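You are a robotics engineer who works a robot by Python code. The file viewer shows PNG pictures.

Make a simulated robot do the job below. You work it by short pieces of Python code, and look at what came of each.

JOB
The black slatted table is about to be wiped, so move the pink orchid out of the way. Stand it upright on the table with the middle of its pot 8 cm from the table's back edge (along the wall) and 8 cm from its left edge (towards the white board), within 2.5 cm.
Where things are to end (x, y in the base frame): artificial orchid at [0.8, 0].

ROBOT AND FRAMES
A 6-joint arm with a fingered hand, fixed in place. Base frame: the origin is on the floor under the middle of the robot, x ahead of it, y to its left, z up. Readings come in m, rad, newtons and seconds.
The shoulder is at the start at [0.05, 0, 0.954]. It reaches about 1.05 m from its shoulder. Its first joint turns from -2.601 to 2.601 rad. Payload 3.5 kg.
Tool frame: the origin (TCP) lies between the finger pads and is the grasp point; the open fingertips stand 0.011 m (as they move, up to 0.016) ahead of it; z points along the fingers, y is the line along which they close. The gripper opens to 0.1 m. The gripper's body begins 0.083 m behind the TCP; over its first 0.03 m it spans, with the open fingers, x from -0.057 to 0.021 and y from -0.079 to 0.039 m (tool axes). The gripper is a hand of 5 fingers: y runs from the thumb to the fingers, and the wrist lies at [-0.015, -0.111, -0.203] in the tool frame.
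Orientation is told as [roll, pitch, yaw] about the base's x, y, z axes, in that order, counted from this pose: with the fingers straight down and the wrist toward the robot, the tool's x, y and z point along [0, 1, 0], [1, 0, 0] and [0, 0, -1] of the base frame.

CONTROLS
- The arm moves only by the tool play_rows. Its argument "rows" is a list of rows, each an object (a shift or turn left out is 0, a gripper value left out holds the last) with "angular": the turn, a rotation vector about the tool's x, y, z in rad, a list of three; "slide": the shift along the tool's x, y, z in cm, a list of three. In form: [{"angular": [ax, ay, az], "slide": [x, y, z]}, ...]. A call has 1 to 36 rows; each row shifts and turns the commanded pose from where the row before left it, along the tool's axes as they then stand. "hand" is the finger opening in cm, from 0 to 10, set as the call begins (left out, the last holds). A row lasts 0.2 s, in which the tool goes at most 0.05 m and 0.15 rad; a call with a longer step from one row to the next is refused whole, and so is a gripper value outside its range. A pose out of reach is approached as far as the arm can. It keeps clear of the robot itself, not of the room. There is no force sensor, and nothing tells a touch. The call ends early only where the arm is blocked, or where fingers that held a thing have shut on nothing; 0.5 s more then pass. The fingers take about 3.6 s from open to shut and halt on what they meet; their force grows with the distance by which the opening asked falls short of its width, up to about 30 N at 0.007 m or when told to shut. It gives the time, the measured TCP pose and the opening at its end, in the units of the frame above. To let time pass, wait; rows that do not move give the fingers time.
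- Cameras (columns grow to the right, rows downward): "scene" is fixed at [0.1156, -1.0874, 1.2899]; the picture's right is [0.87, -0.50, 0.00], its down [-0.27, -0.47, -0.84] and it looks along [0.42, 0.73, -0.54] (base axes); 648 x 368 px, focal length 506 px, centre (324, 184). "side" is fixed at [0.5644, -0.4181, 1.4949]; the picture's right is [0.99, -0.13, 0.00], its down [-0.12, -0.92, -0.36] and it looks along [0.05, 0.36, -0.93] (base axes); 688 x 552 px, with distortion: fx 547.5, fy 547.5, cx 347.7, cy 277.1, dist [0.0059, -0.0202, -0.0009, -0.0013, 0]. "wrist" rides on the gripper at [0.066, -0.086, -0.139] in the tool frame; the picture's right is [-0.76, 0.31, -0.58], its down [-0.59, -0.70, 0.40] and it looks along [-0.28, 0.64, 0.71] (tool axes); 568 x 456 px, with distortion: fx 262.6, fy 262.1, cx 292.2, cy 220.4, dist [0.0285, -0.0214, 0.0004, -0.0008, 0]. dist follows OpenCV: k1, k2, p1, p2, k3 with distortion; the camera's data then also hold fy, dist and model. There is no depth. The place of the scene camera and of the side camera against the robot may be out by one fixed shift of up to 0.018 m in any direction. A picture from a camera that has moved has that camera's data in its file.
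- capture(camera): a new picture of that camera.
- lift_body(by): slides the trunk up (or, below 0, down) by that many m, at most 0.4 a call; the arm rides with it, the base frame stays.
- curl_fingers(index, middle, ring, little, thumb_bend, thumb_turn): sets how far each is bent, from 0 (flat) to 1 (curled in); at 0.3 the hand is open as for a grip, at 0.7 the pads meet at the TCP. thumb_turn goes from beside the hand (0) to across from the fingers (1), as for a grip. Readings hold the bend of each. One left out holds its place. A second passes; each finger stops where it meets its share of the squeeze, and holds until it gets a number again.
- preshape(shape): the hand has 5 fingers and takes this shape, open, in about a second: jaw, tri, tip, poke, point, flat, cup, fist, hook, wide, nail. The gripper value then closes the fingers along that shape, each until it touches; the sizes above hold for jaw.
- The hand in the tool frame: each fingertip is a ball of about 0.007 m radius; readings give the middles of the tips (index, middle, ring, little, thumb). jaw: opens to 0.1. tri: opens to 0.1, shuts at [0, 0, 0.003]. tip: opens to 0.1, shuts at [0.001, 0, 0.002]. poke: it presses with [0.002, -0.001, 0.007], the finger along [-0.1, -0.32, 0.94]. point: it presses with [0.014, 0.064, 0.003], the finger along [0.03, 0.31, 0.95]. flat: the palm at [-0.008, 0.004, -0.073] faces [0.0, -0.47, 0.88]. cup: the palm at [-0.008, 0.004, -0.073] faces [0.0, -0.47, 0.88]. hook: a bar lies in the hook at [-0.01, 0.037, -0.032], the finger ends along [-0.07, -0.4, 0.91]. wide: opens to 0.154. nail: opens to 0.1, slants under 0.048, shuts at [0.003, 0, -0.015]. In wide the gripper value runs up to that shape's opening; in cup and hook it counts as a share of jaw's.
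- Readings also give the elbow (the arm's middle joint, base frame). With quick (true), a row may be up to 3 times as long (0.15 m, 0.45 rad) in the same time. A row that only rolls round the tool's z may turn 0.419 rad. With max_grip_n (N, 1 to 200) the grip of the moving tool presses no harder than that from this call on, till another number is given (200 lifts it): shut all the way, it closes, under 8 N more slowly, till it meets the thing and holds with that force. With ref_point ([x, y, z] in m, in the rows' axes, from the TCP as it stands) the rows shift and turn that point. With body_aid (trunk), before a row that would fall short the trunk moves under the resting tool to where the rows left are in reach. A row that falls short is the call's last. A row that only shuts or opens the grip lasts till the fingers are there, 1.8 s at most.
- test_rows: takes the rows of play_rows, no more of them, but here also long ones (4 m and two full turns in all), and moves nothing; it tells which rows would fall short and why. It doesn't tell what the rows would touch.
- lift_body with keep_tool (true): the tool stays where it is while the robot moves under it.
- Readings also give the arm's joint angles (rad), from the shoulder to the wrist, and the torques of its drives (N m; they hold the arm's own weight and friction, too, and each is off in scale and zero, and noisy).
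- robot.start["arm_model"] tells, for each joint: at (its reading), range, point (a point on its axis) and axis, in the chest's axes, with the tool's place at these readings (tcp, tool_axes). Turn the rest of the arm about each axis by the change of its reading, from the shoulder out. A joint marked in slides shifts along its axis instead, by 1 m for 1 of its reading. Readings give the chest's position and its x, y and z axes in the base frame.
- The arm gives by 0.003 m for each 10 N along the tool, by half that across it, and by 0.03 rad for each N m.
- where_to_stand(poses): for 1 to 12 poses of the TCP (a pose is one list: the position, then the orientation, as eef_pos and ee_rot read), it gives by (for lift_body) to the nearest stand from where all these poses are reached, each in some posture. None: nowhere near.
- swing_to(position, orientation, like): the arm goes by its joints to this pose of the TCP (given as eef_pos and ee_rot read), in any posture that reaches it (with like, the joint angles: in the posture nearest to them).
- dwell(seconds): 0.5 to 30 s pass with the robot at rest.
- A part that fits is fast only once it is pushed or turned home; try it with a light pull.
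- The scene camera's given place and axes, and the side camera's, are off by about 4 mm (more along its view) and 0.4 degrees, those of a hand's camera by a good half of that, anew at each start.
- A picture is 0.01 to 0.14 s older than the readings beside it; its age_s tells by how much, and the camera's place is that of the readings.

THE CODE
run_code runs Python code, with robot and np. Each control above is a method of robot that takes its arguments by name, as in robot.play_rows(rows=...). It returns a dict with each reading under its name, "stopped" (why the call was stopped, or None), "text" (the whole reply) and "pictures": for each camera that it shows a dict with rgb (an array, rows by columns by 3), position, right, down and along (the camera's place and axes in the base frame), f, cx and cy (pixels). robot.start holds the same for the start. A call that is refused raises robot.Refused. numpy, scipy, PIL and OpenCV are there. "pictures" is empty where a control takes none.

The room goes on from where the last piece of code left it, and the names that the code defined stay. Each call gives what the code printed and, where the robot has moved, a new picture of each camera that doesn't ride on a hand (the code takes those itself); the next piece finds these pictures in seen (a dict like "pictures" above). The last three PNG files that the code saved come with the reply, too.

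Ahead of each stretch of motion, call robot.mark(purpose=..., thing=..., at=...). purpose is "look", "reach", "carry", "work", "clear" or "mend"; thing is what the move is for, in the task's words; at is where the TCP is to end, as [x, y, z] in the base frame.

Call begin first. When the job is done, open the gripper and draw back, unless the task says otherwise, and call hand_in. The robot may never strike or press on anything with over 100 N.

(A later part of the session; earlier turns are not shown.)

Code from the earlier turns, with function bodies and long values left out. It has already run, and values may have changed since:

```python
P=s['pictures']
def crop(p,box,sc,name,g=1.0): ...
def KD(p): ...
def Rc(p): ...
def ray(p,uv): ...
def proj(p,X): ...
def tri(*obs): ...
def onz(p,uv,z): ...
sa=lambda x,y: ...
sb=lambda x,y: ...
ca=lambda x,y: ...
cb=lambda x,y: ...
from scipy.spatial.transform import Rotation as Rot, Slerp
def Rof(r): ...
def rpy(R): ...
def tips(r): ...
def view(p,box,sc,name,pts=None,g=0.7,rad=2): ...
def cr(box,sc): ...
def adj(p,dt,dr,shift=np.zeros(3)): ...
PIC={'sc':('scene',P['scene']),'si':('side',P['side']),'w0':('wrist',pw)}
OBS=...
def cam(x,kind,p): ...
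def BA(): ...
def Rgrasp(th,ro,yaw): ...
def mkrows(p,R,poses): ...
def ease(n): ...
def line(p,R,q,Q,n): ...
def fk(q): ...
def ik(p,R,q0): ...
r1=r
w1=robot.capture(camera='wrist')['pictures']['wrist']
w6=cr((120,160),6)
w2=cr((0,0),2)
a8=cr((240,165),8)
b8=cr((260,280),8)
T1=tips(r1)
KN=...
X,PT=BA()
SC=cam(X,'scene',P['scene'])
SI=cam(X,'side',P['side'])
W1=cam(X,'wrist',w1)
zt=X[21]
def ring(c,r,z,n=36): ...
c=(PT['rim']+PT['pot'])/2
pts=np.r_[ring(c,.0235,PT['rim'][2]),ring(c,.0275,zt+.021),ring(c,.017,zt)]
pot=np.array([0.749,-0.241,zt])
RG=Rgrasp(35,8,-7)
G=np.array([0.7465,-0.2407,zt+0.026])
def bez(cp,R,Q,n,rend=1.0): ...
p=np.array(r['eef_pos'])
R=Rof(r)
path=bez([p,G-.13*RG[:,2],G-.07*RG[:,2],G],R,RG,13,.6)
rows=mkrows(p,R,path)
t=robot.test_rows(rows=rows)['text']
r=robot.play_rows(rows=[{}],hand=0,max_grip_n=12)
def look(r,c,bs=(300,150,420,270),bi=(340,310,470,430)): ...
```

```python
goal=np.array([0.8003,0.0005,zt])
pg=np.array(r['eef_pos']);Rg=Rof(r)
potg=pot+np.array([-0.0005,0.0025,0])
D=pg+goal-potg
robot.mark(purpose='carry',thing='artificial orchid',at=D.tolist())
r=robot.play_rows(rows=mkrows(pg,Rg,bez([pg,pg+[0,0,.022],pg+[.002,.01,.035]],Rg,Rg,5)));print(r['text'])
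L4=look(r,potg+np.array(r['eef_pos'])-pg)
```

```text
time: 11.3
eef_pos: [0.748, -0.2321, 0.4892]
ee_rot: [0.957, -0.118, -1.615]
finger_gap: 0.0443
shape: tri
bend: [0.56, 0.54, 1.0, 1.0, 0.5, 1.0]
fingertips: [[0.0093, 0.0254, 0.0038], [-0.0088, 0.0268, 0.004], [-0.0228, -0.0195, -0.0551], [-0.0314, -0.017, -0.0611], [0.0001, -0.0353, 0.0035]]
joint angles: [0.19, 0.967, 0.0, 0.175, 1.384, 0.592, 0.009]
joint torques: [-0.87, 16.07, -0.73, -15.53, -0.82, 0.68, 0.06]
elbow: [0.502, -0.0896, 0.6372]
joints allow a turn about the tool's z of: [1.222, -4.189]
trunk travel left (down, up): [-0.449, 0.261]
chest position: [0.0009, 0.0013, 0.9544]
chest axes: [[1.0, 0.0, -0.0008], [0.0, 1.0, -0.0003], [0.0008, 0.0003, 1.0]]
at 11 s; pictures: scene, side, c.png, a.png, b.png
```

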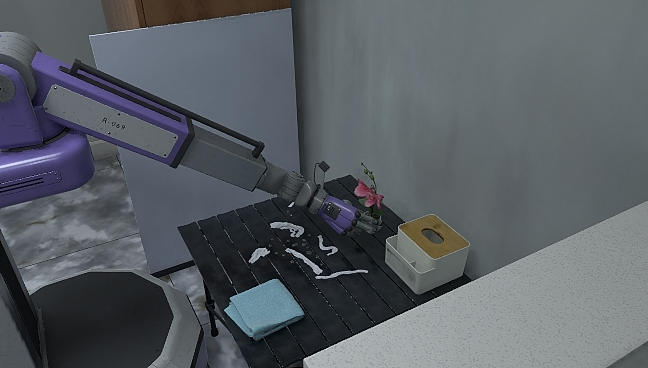

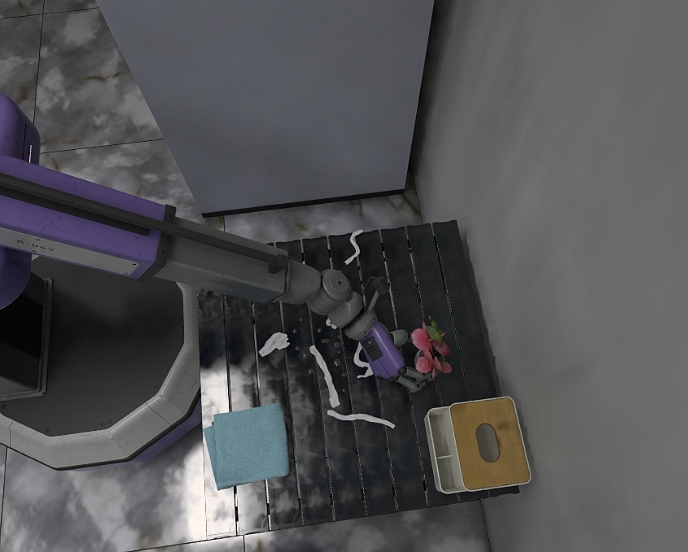

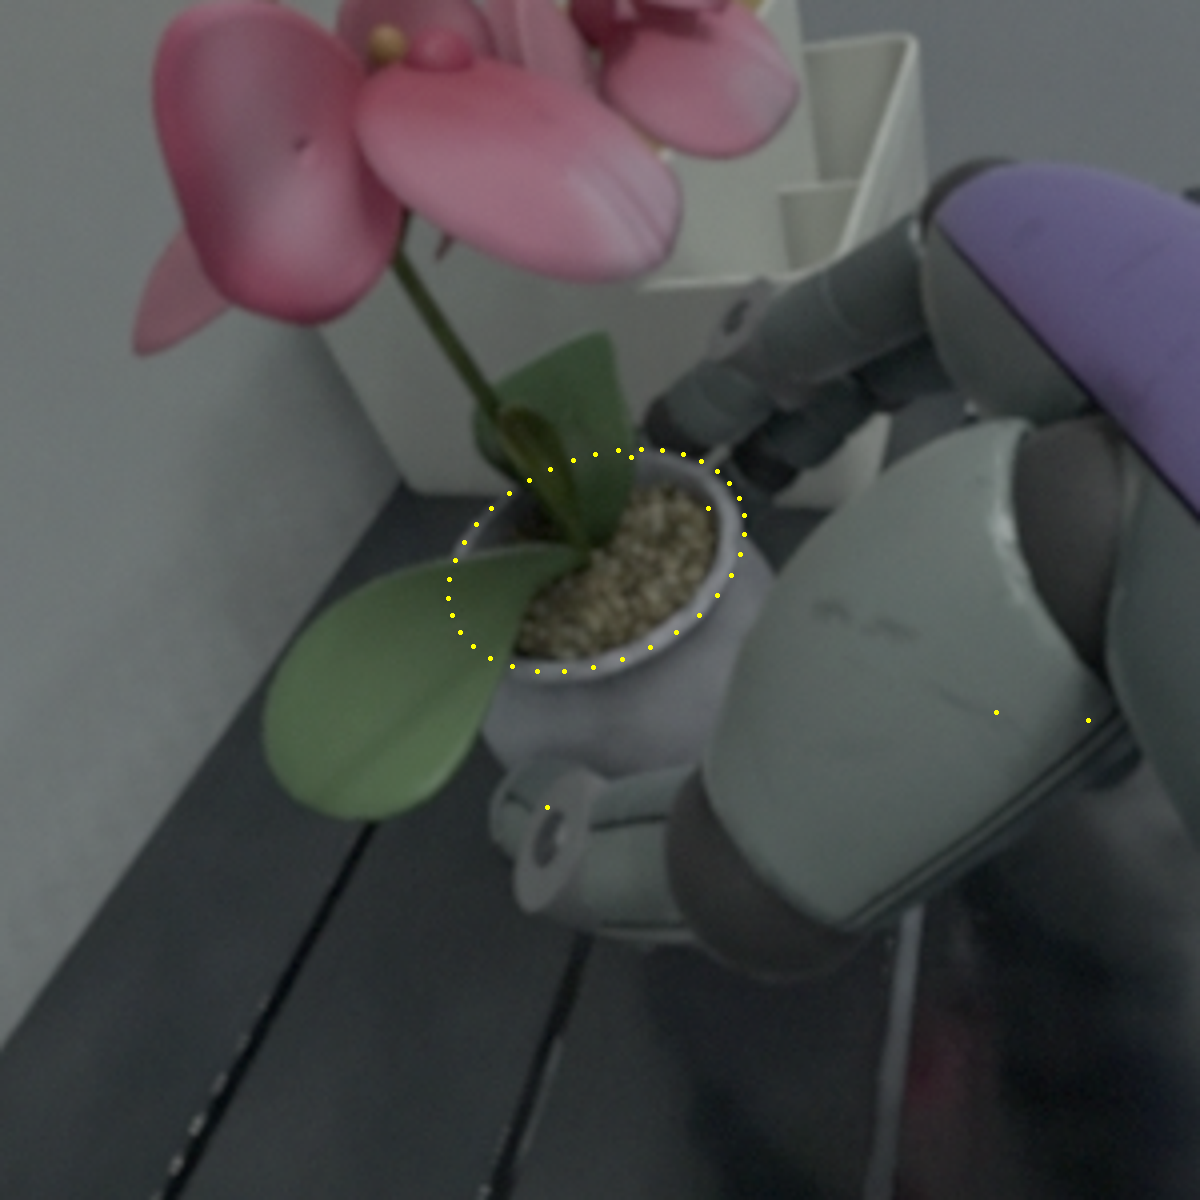

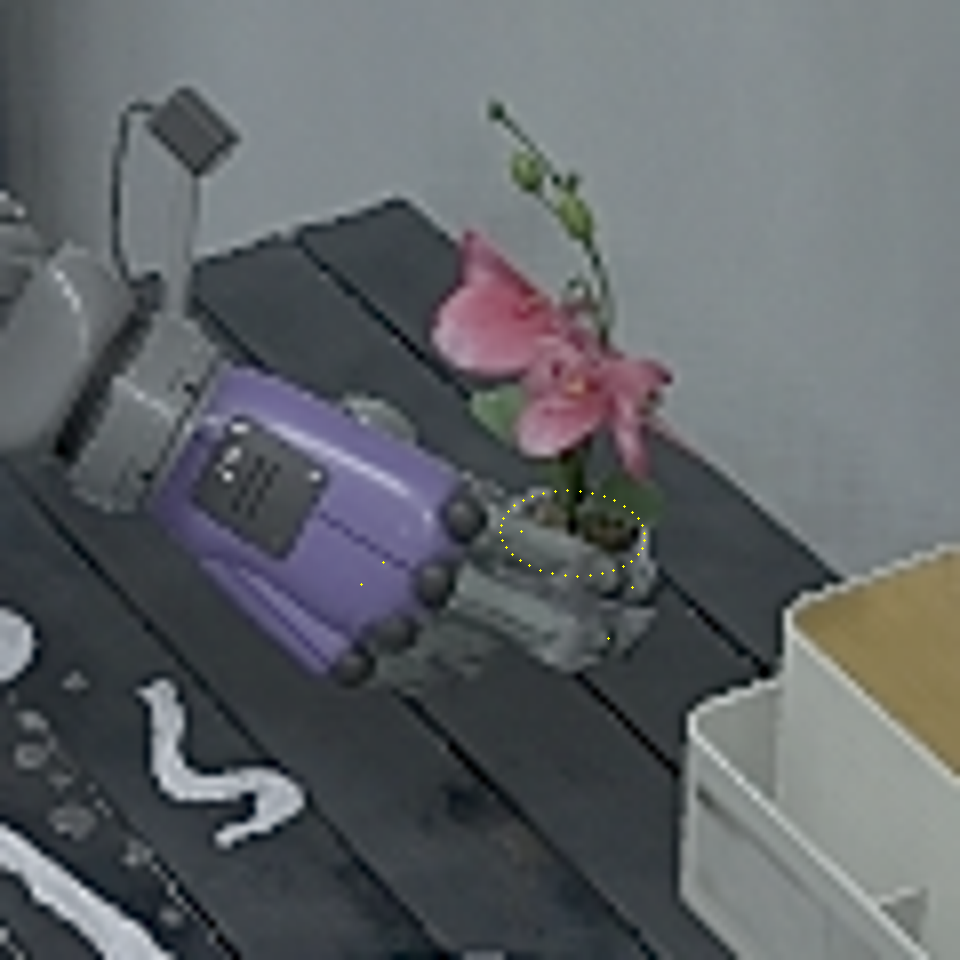

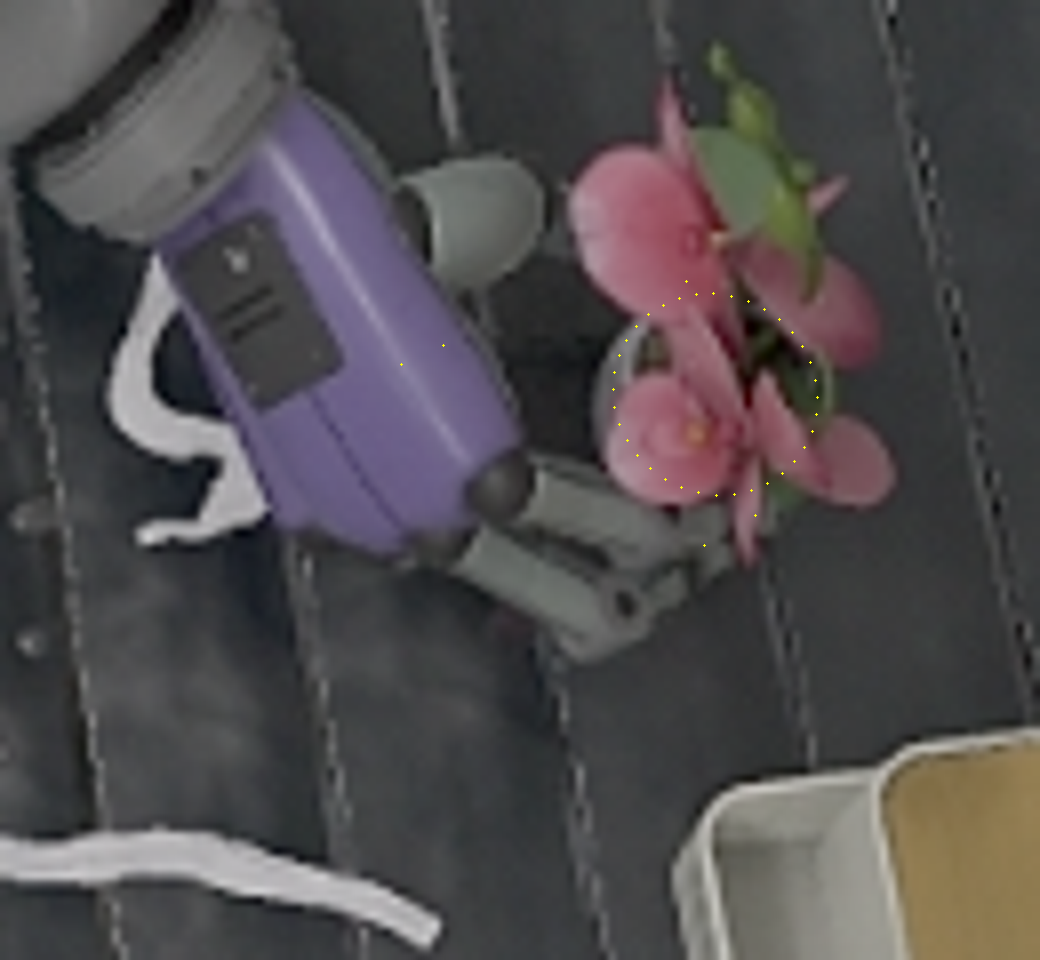

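```python
p=np.array(r['eef_pos']);R=Rof(r)
Rd=Rot.from_euler('x',1.2,degrees=True).as_matrix()@Rg
De=D+[0,0,-0.0008]
path=bez([p,p+[.015,.08,.012],De+[0,0,.055],De+[0,0,.035],De],R,Rd,18,.7)
print(np.array([a for a,b in path]))
rows=mkrows(p,R,path)
t=robot.test_rows(rows=rows)['text'];print(t)
if 'every row is in reach' in t:
    r=robot.play_rows(rows=rows);print(r['text'])
    L5=look(r,goal,(280,120,400,230),(350,190,480,310))
```

```text
[[ 0.7484 -0.2298  0.4895]
 [ 0.7497 -0.2234  0.4905]
 [ 0.7516 -0.2133  0.4918]
 [ 0.7543 -0.2     0.4934]
 [ 0.7576 -0.1841  0.495 ]
 [ 0.7614 -0.1662  0.4966]
 [ 0.7656 -0.1466  0.4981]
 [ 0.77   -0.126   0.4992]
 [ 0.7747 -0.1048  0.4998]
 [ 0.7794 -0.0836  0.4998]
 [ 0.784  -0.063   0.4989]
 [ 0.7884 -0.0436  0.4967]
 [ 0.7924 -0.0261  0.4926]
 [ 0.7956 -0.012   0.4852]
 [ 0.7973 -0.0044  0.4742]
 [ 0.7978 -0.0027  0.4641]
 [ 0.7978 -0.0025  0.4574]
 [ 0.7978 -0.0025  0.4551]]
every row is in reach
fingertips at the last pose, as now bent (base frame): [[0.806, -0.027, 0.464], [0.796, -0.03, 0.449], [0.742, 0.02, 0.468], [0.731, 0.019, 0.465], [0.803, 0.032, 0.452]]
time: 15.3
eef_pos: [0.7985, -0.0019, 0.4562]
ee_rot: [0.958, -0.094, -1.61]
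finger_gap: 0.0418
shape: tri
bend: [0.55, 0.54, 1.0, 1.0, 0.5, 1.0]
fingertips: [[0.0084, 0.0241, 0.004], [-0.0088, 0.0268, 0.004], [-0.0228, -0.0195, -0.0551], [-0.0314, -0.017, -0.0611], [0.0001, -0.0353, 0.0035]]
joint angles: [-0.213, 0.974, 0.0, 0.236, 1.653, 0.908, -0.019]
joint torques: [-0.96, 17.71, -0.23, -16.0, -0.91, 0.52, -0.02]
elbow: [0.5492, 0.1096, 0.6071]
joints allow a turn about the tool's z of: [1.396, -4.189]
trunk travel left (down, up): [-0.449, 0.261]
chest position: [0.0004, 0.0011, 0.9532]
chest axes: [[1.0, 0.0, -0.0009], [0.0, 1.0, -0.0009], [0.0009, 0.0009, 1.0]]
at 15 s; pictures: scene, side, c.png, a.png, b.png
```

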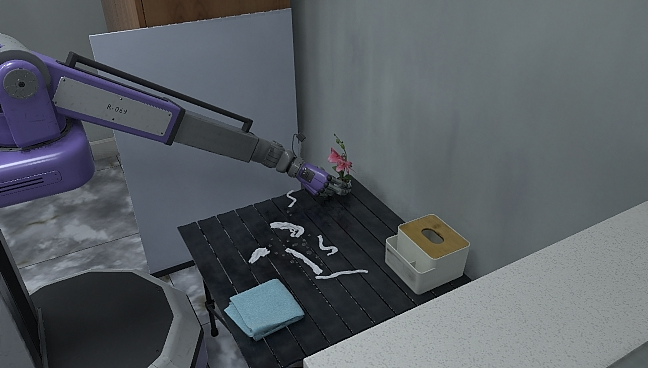

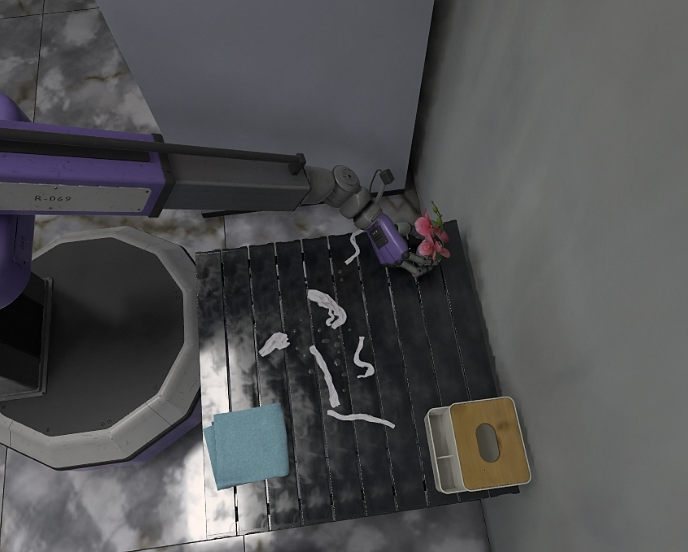

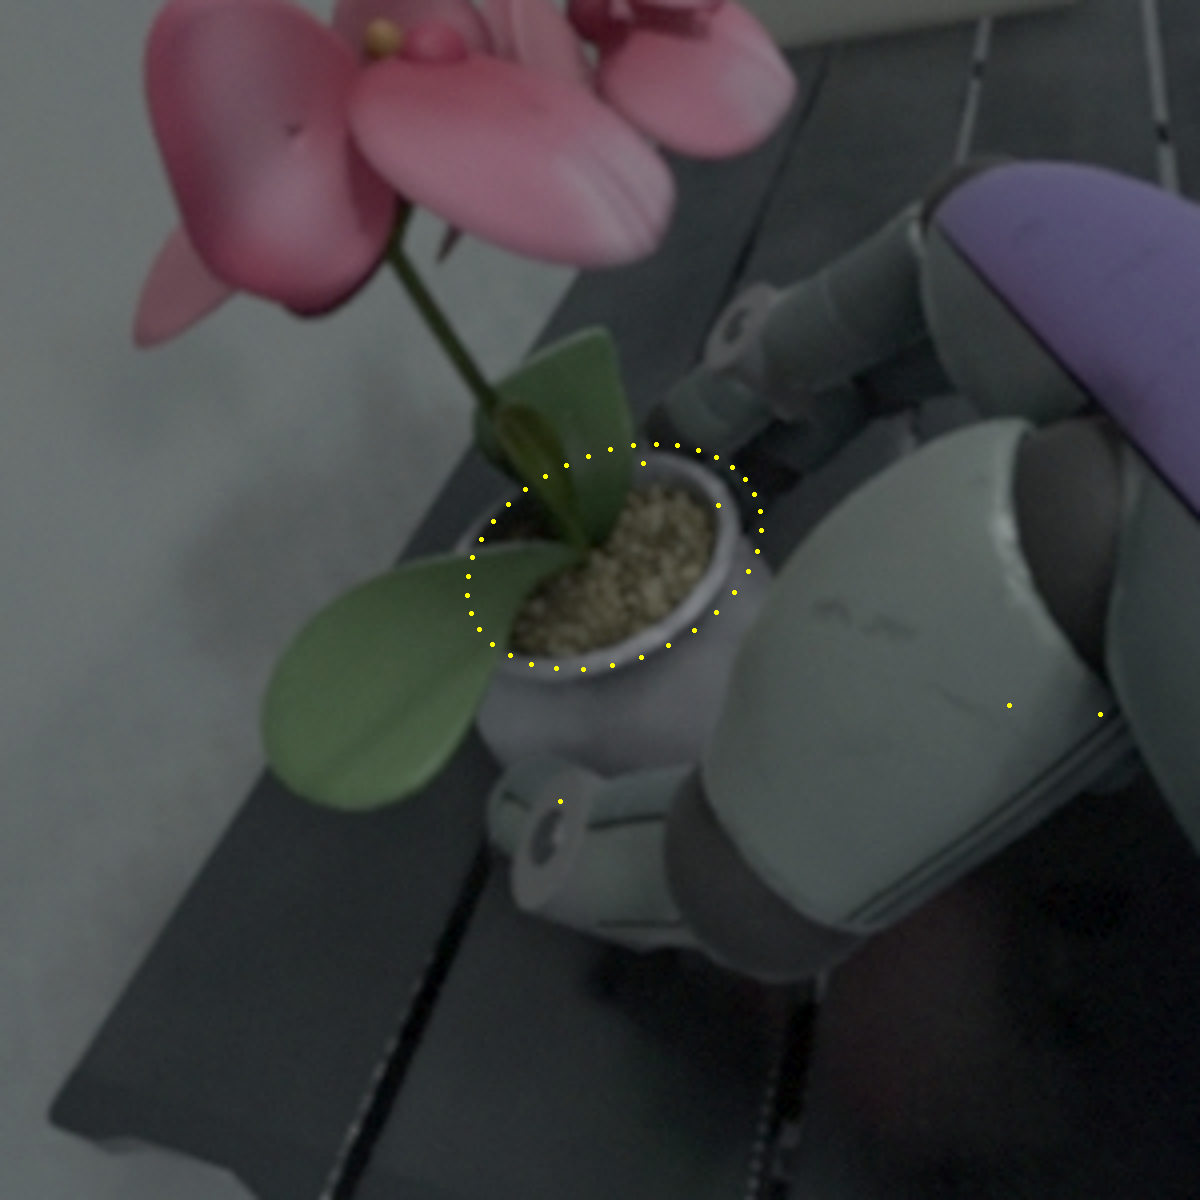

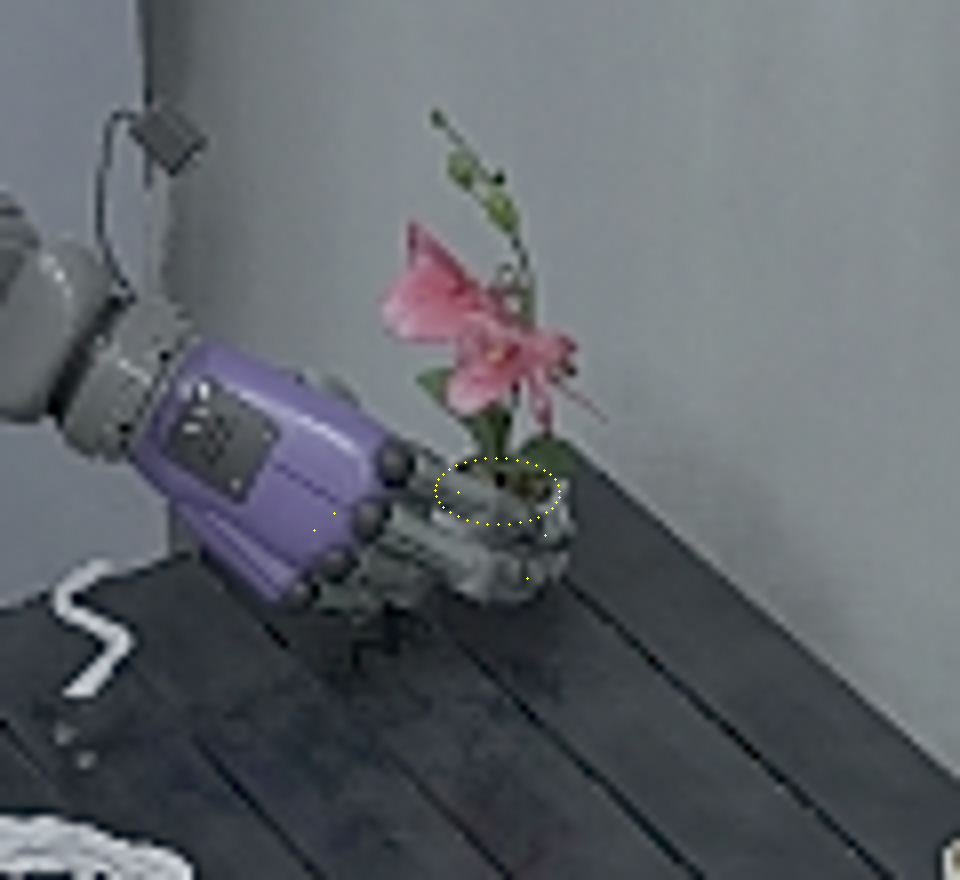

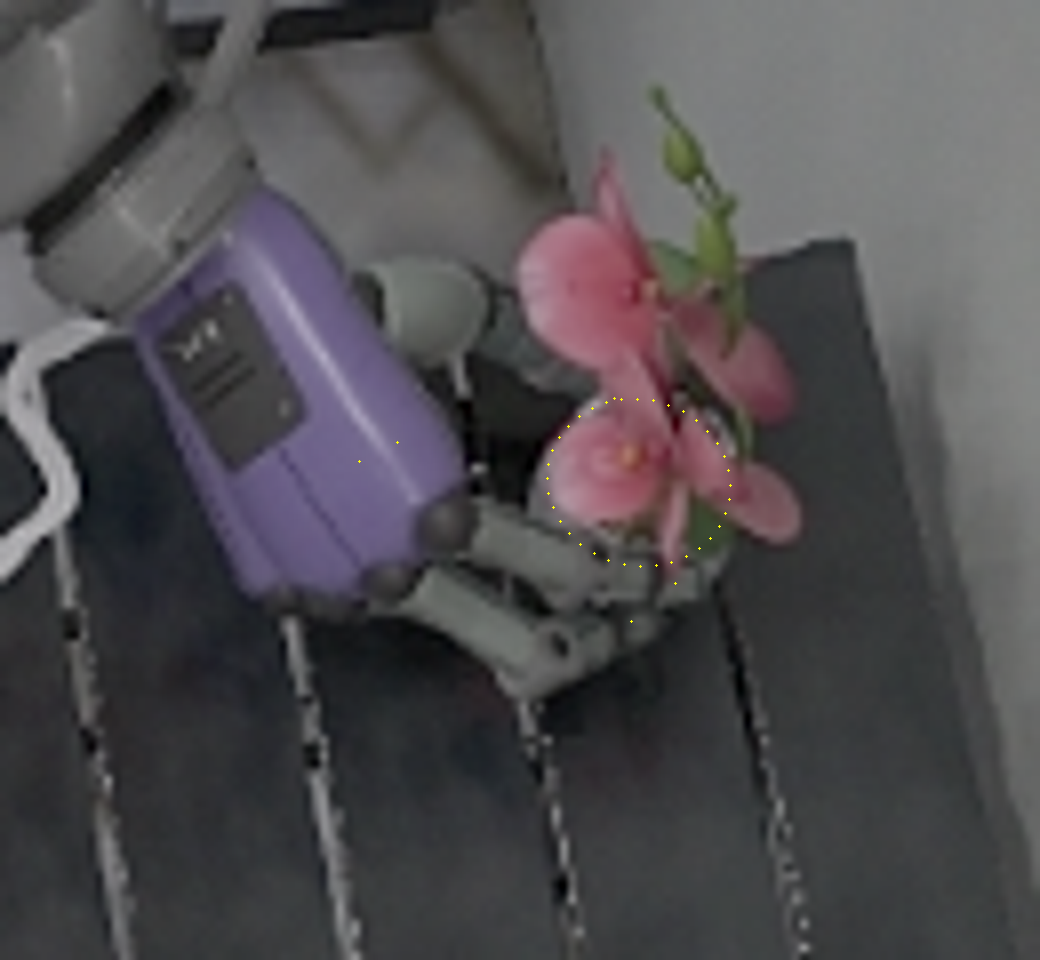

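```python
p=np.array(r['eef_pos']);R=Rof(r)
E=p-0.17*R[:,2]+[0,0,.02]
robot.mark(purpose='clear',thing='artificial orchid',at=E.tolist())
r=robot.play_rows(rows=[{}],hand=8.4);print(r['text'])
if r['finger_gap']>0.072:
    p=np.array(r['eef_pos']);R=Rof(r)
    rows=mkrows(p,R,bez([p,p-.06*R[:,2],p-.12*R[:,2],E],R,R,11))
    t=robot.test_rows(rows=rows)['text'];print(t)
    if 'every row is in reach' in t:
        r=robot.play_rows(rows=rows);print(r['text'])
L6=look(r,goal,(280,120,400,230),(350,190,480,310))
view(L6['wrist'],(0,100,400,456),3,'c.png',np.r_[ring(goal,.0235,zt+.0415),[PT['BL']]])
```

```text
time: 17.2
eef_pos: [0.7984, -0.0019, 0.4565]
ee_rot: [0.958, -0.094, -1.61]
finger_gap: 0.0843
shape: tri
bend: [0.36, 0.36, 0.94, 0.96, 0.36, 0.98]
fingertips: [[0.0074, 0.0486, 0.0023], [-0.0095, 0.0489, 0.0041], [-0.0243, -0.0172, -0.0409], [-0.0336, -0.0158, -0.0491], [-0.0001, -0.0497, 0.0036]]
joint angles: [-0.213, 0.974, 0.0, 0.236, 1.653, 0.908, -0.021]
joint torques: [-0.7, 17.29, -0.63, -15.36, -0.84, 0.46, -0.07]
elbow: [0.5464, 0.1091, 0.6096]
joints allow a turn about the tool's z of: [1.396, -4.189]
trunk travel left (down, up): [-0.449, 0.261]
chest position: [0.0003, 0.001, 0.9532]
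chest axes: [[1.0, 0.0, -0.0008], [0.0, 1.0, -0.0009], [0.0008, 0.0009, 1.0]]
every row is in reach
fingertips at the last pose, as now bent (base frame): [[0.665, -0.035, 0.584], [0.656, -0.037, 0.569], [0.614, 0.032, 0.576], [0.602, 0.031, 0.574], [0.665, 0.062, 0.568]]
time: 19.9
eef_pos: [0.661, 0.013, 0.5738]
ee_rot: [0.958, -0.094, -1.61]
finger_gap: 0.0843
shape: tri
bend: [0.36, 0.36, 0.94, 0.96, 0.37, 0.98]
fingertips: [[0.0074, 0.0486, 0.0023], [-0.0095, 0.0489, 0.0041], [-0.0242, -0.0161, -0.0413], [-0.0336, -0.0158, -0.0491], [-0.0001, -0.0497, 0.0036]]
joint angles: [-0.307, 1.018, 0.0, 0.063, 1.73, 0.991, -0.063]
joint torques: [-1.02, 13.08, -0.56, -14.01, -0.99, 0.48, 0.02]
elbow: [0.41, 0.1175, 0.7224]
joints allow a turn about the tool's z of: [1.396, -4.189]
trunk travel left (down, up): [-0.449, 0.261]
chest position: [0.0, 0.0011, 0.9532]
chest axes: [[1.0, 0.0, -0.0005], [0.0, 1.0, -0.0009], [0.0005, 0.0009, 1.0]]
at 20 s; pictures: scene, side, a.png, b.png, c.png
```

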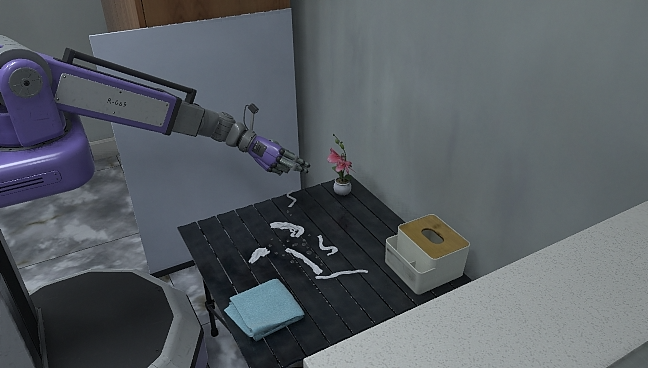

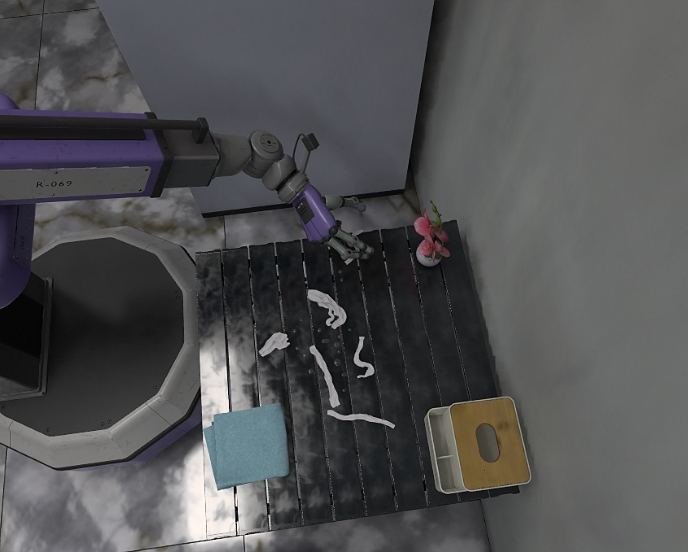

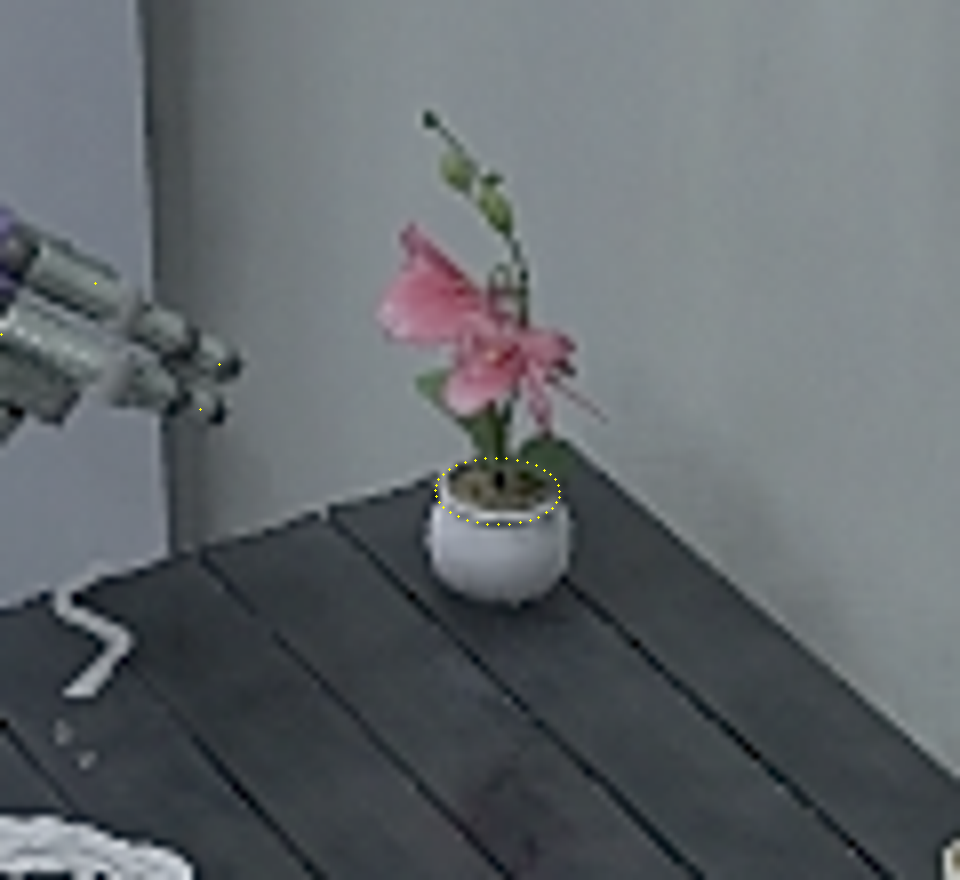

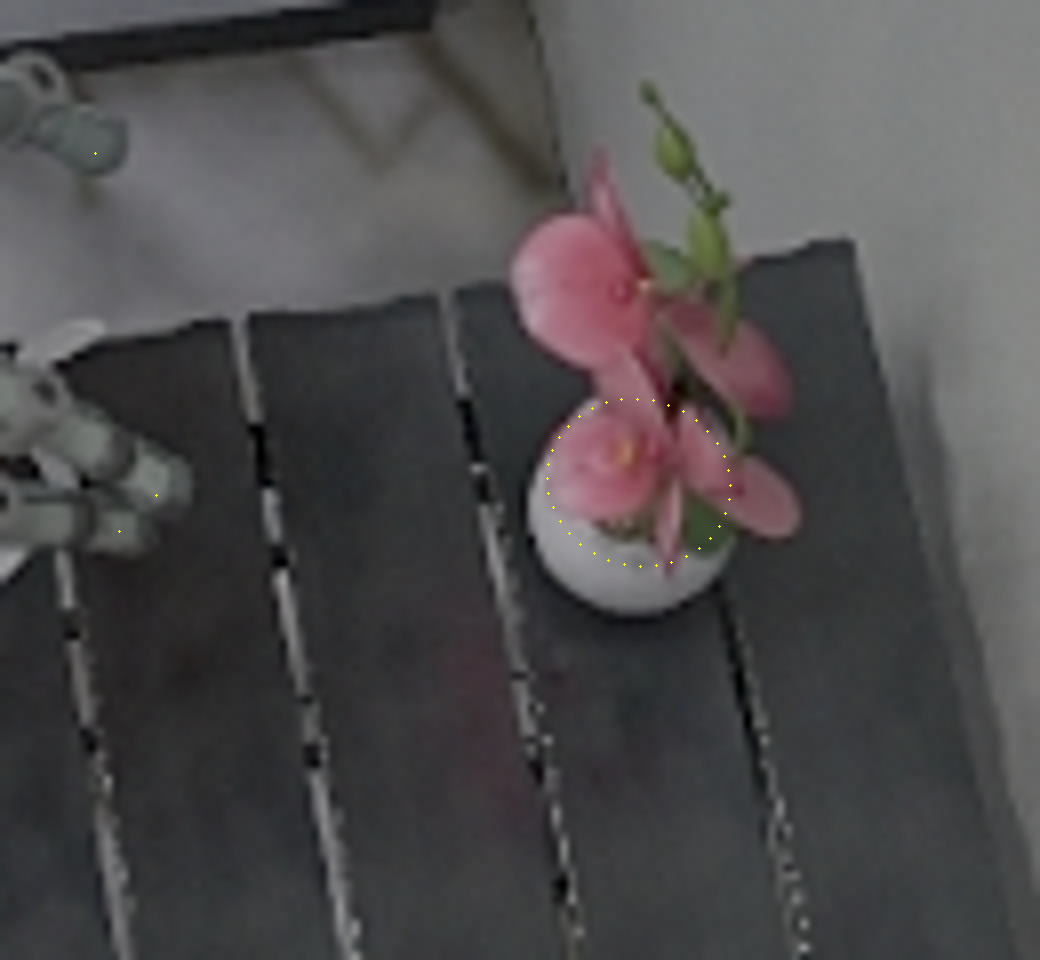

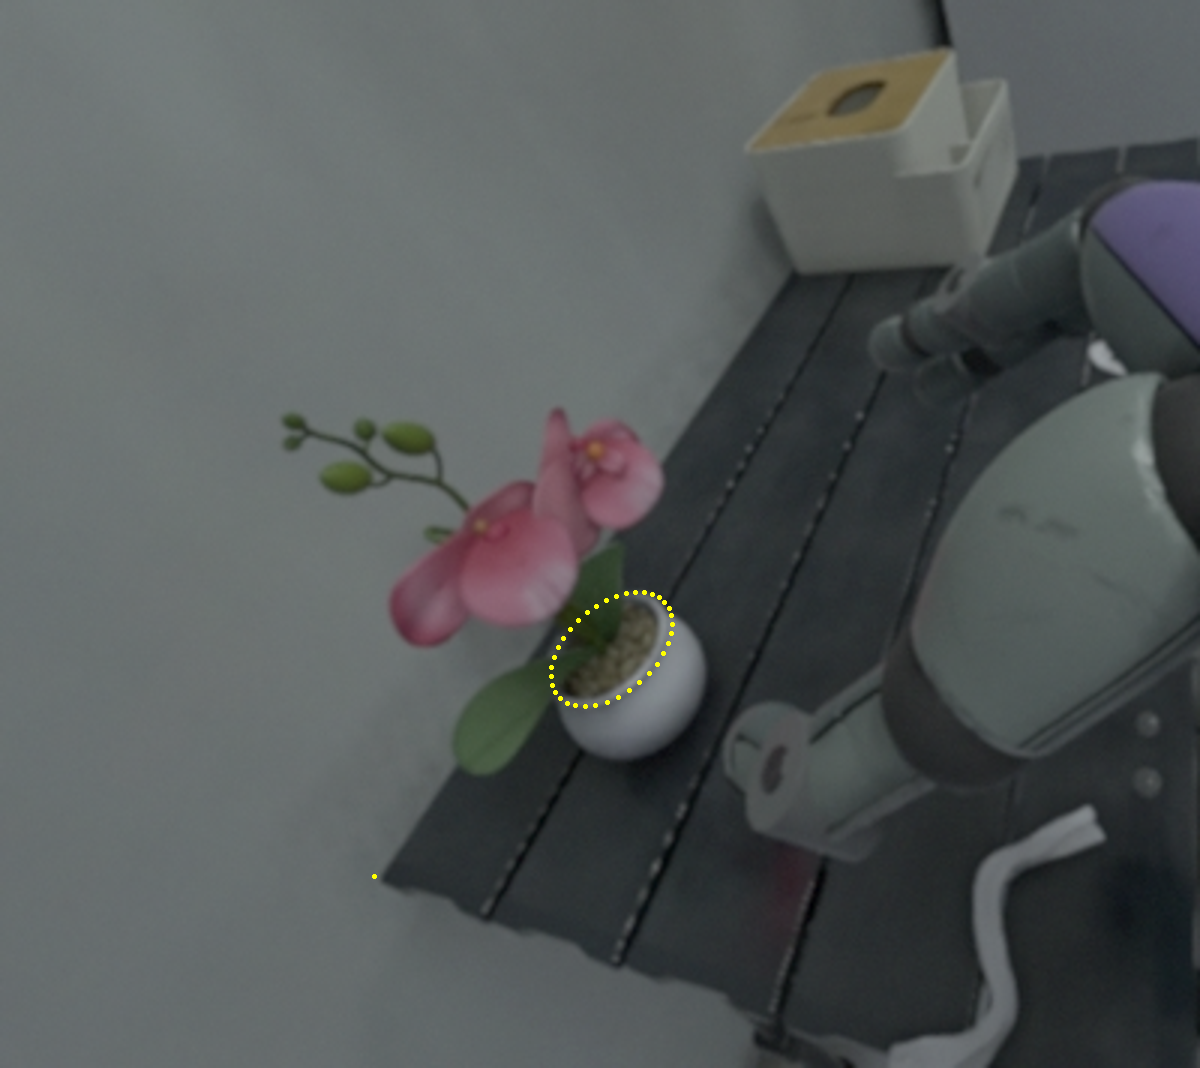

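```python
c,e=tri((L6['scene'],cr((280,120),8)(499,543)),(L6['side'],cr((350,190),8)(633,514)),(L6['wrist'],cr((0,100),3)(632,685)))
print(c,e,'to back',PT['BL'][0]-c[0],'to left',PT['BL'][1]-c[1])
```

```text
[0.8028 0.0023 0.4453] [0.0004, 0.0002, 0.0006] to back 0.07765955360112708 to left 0.07840105294662846
at 20 s; pictures: none, as the robot has not moved
```

Request:
hand_in()

```text
Handed in.
```

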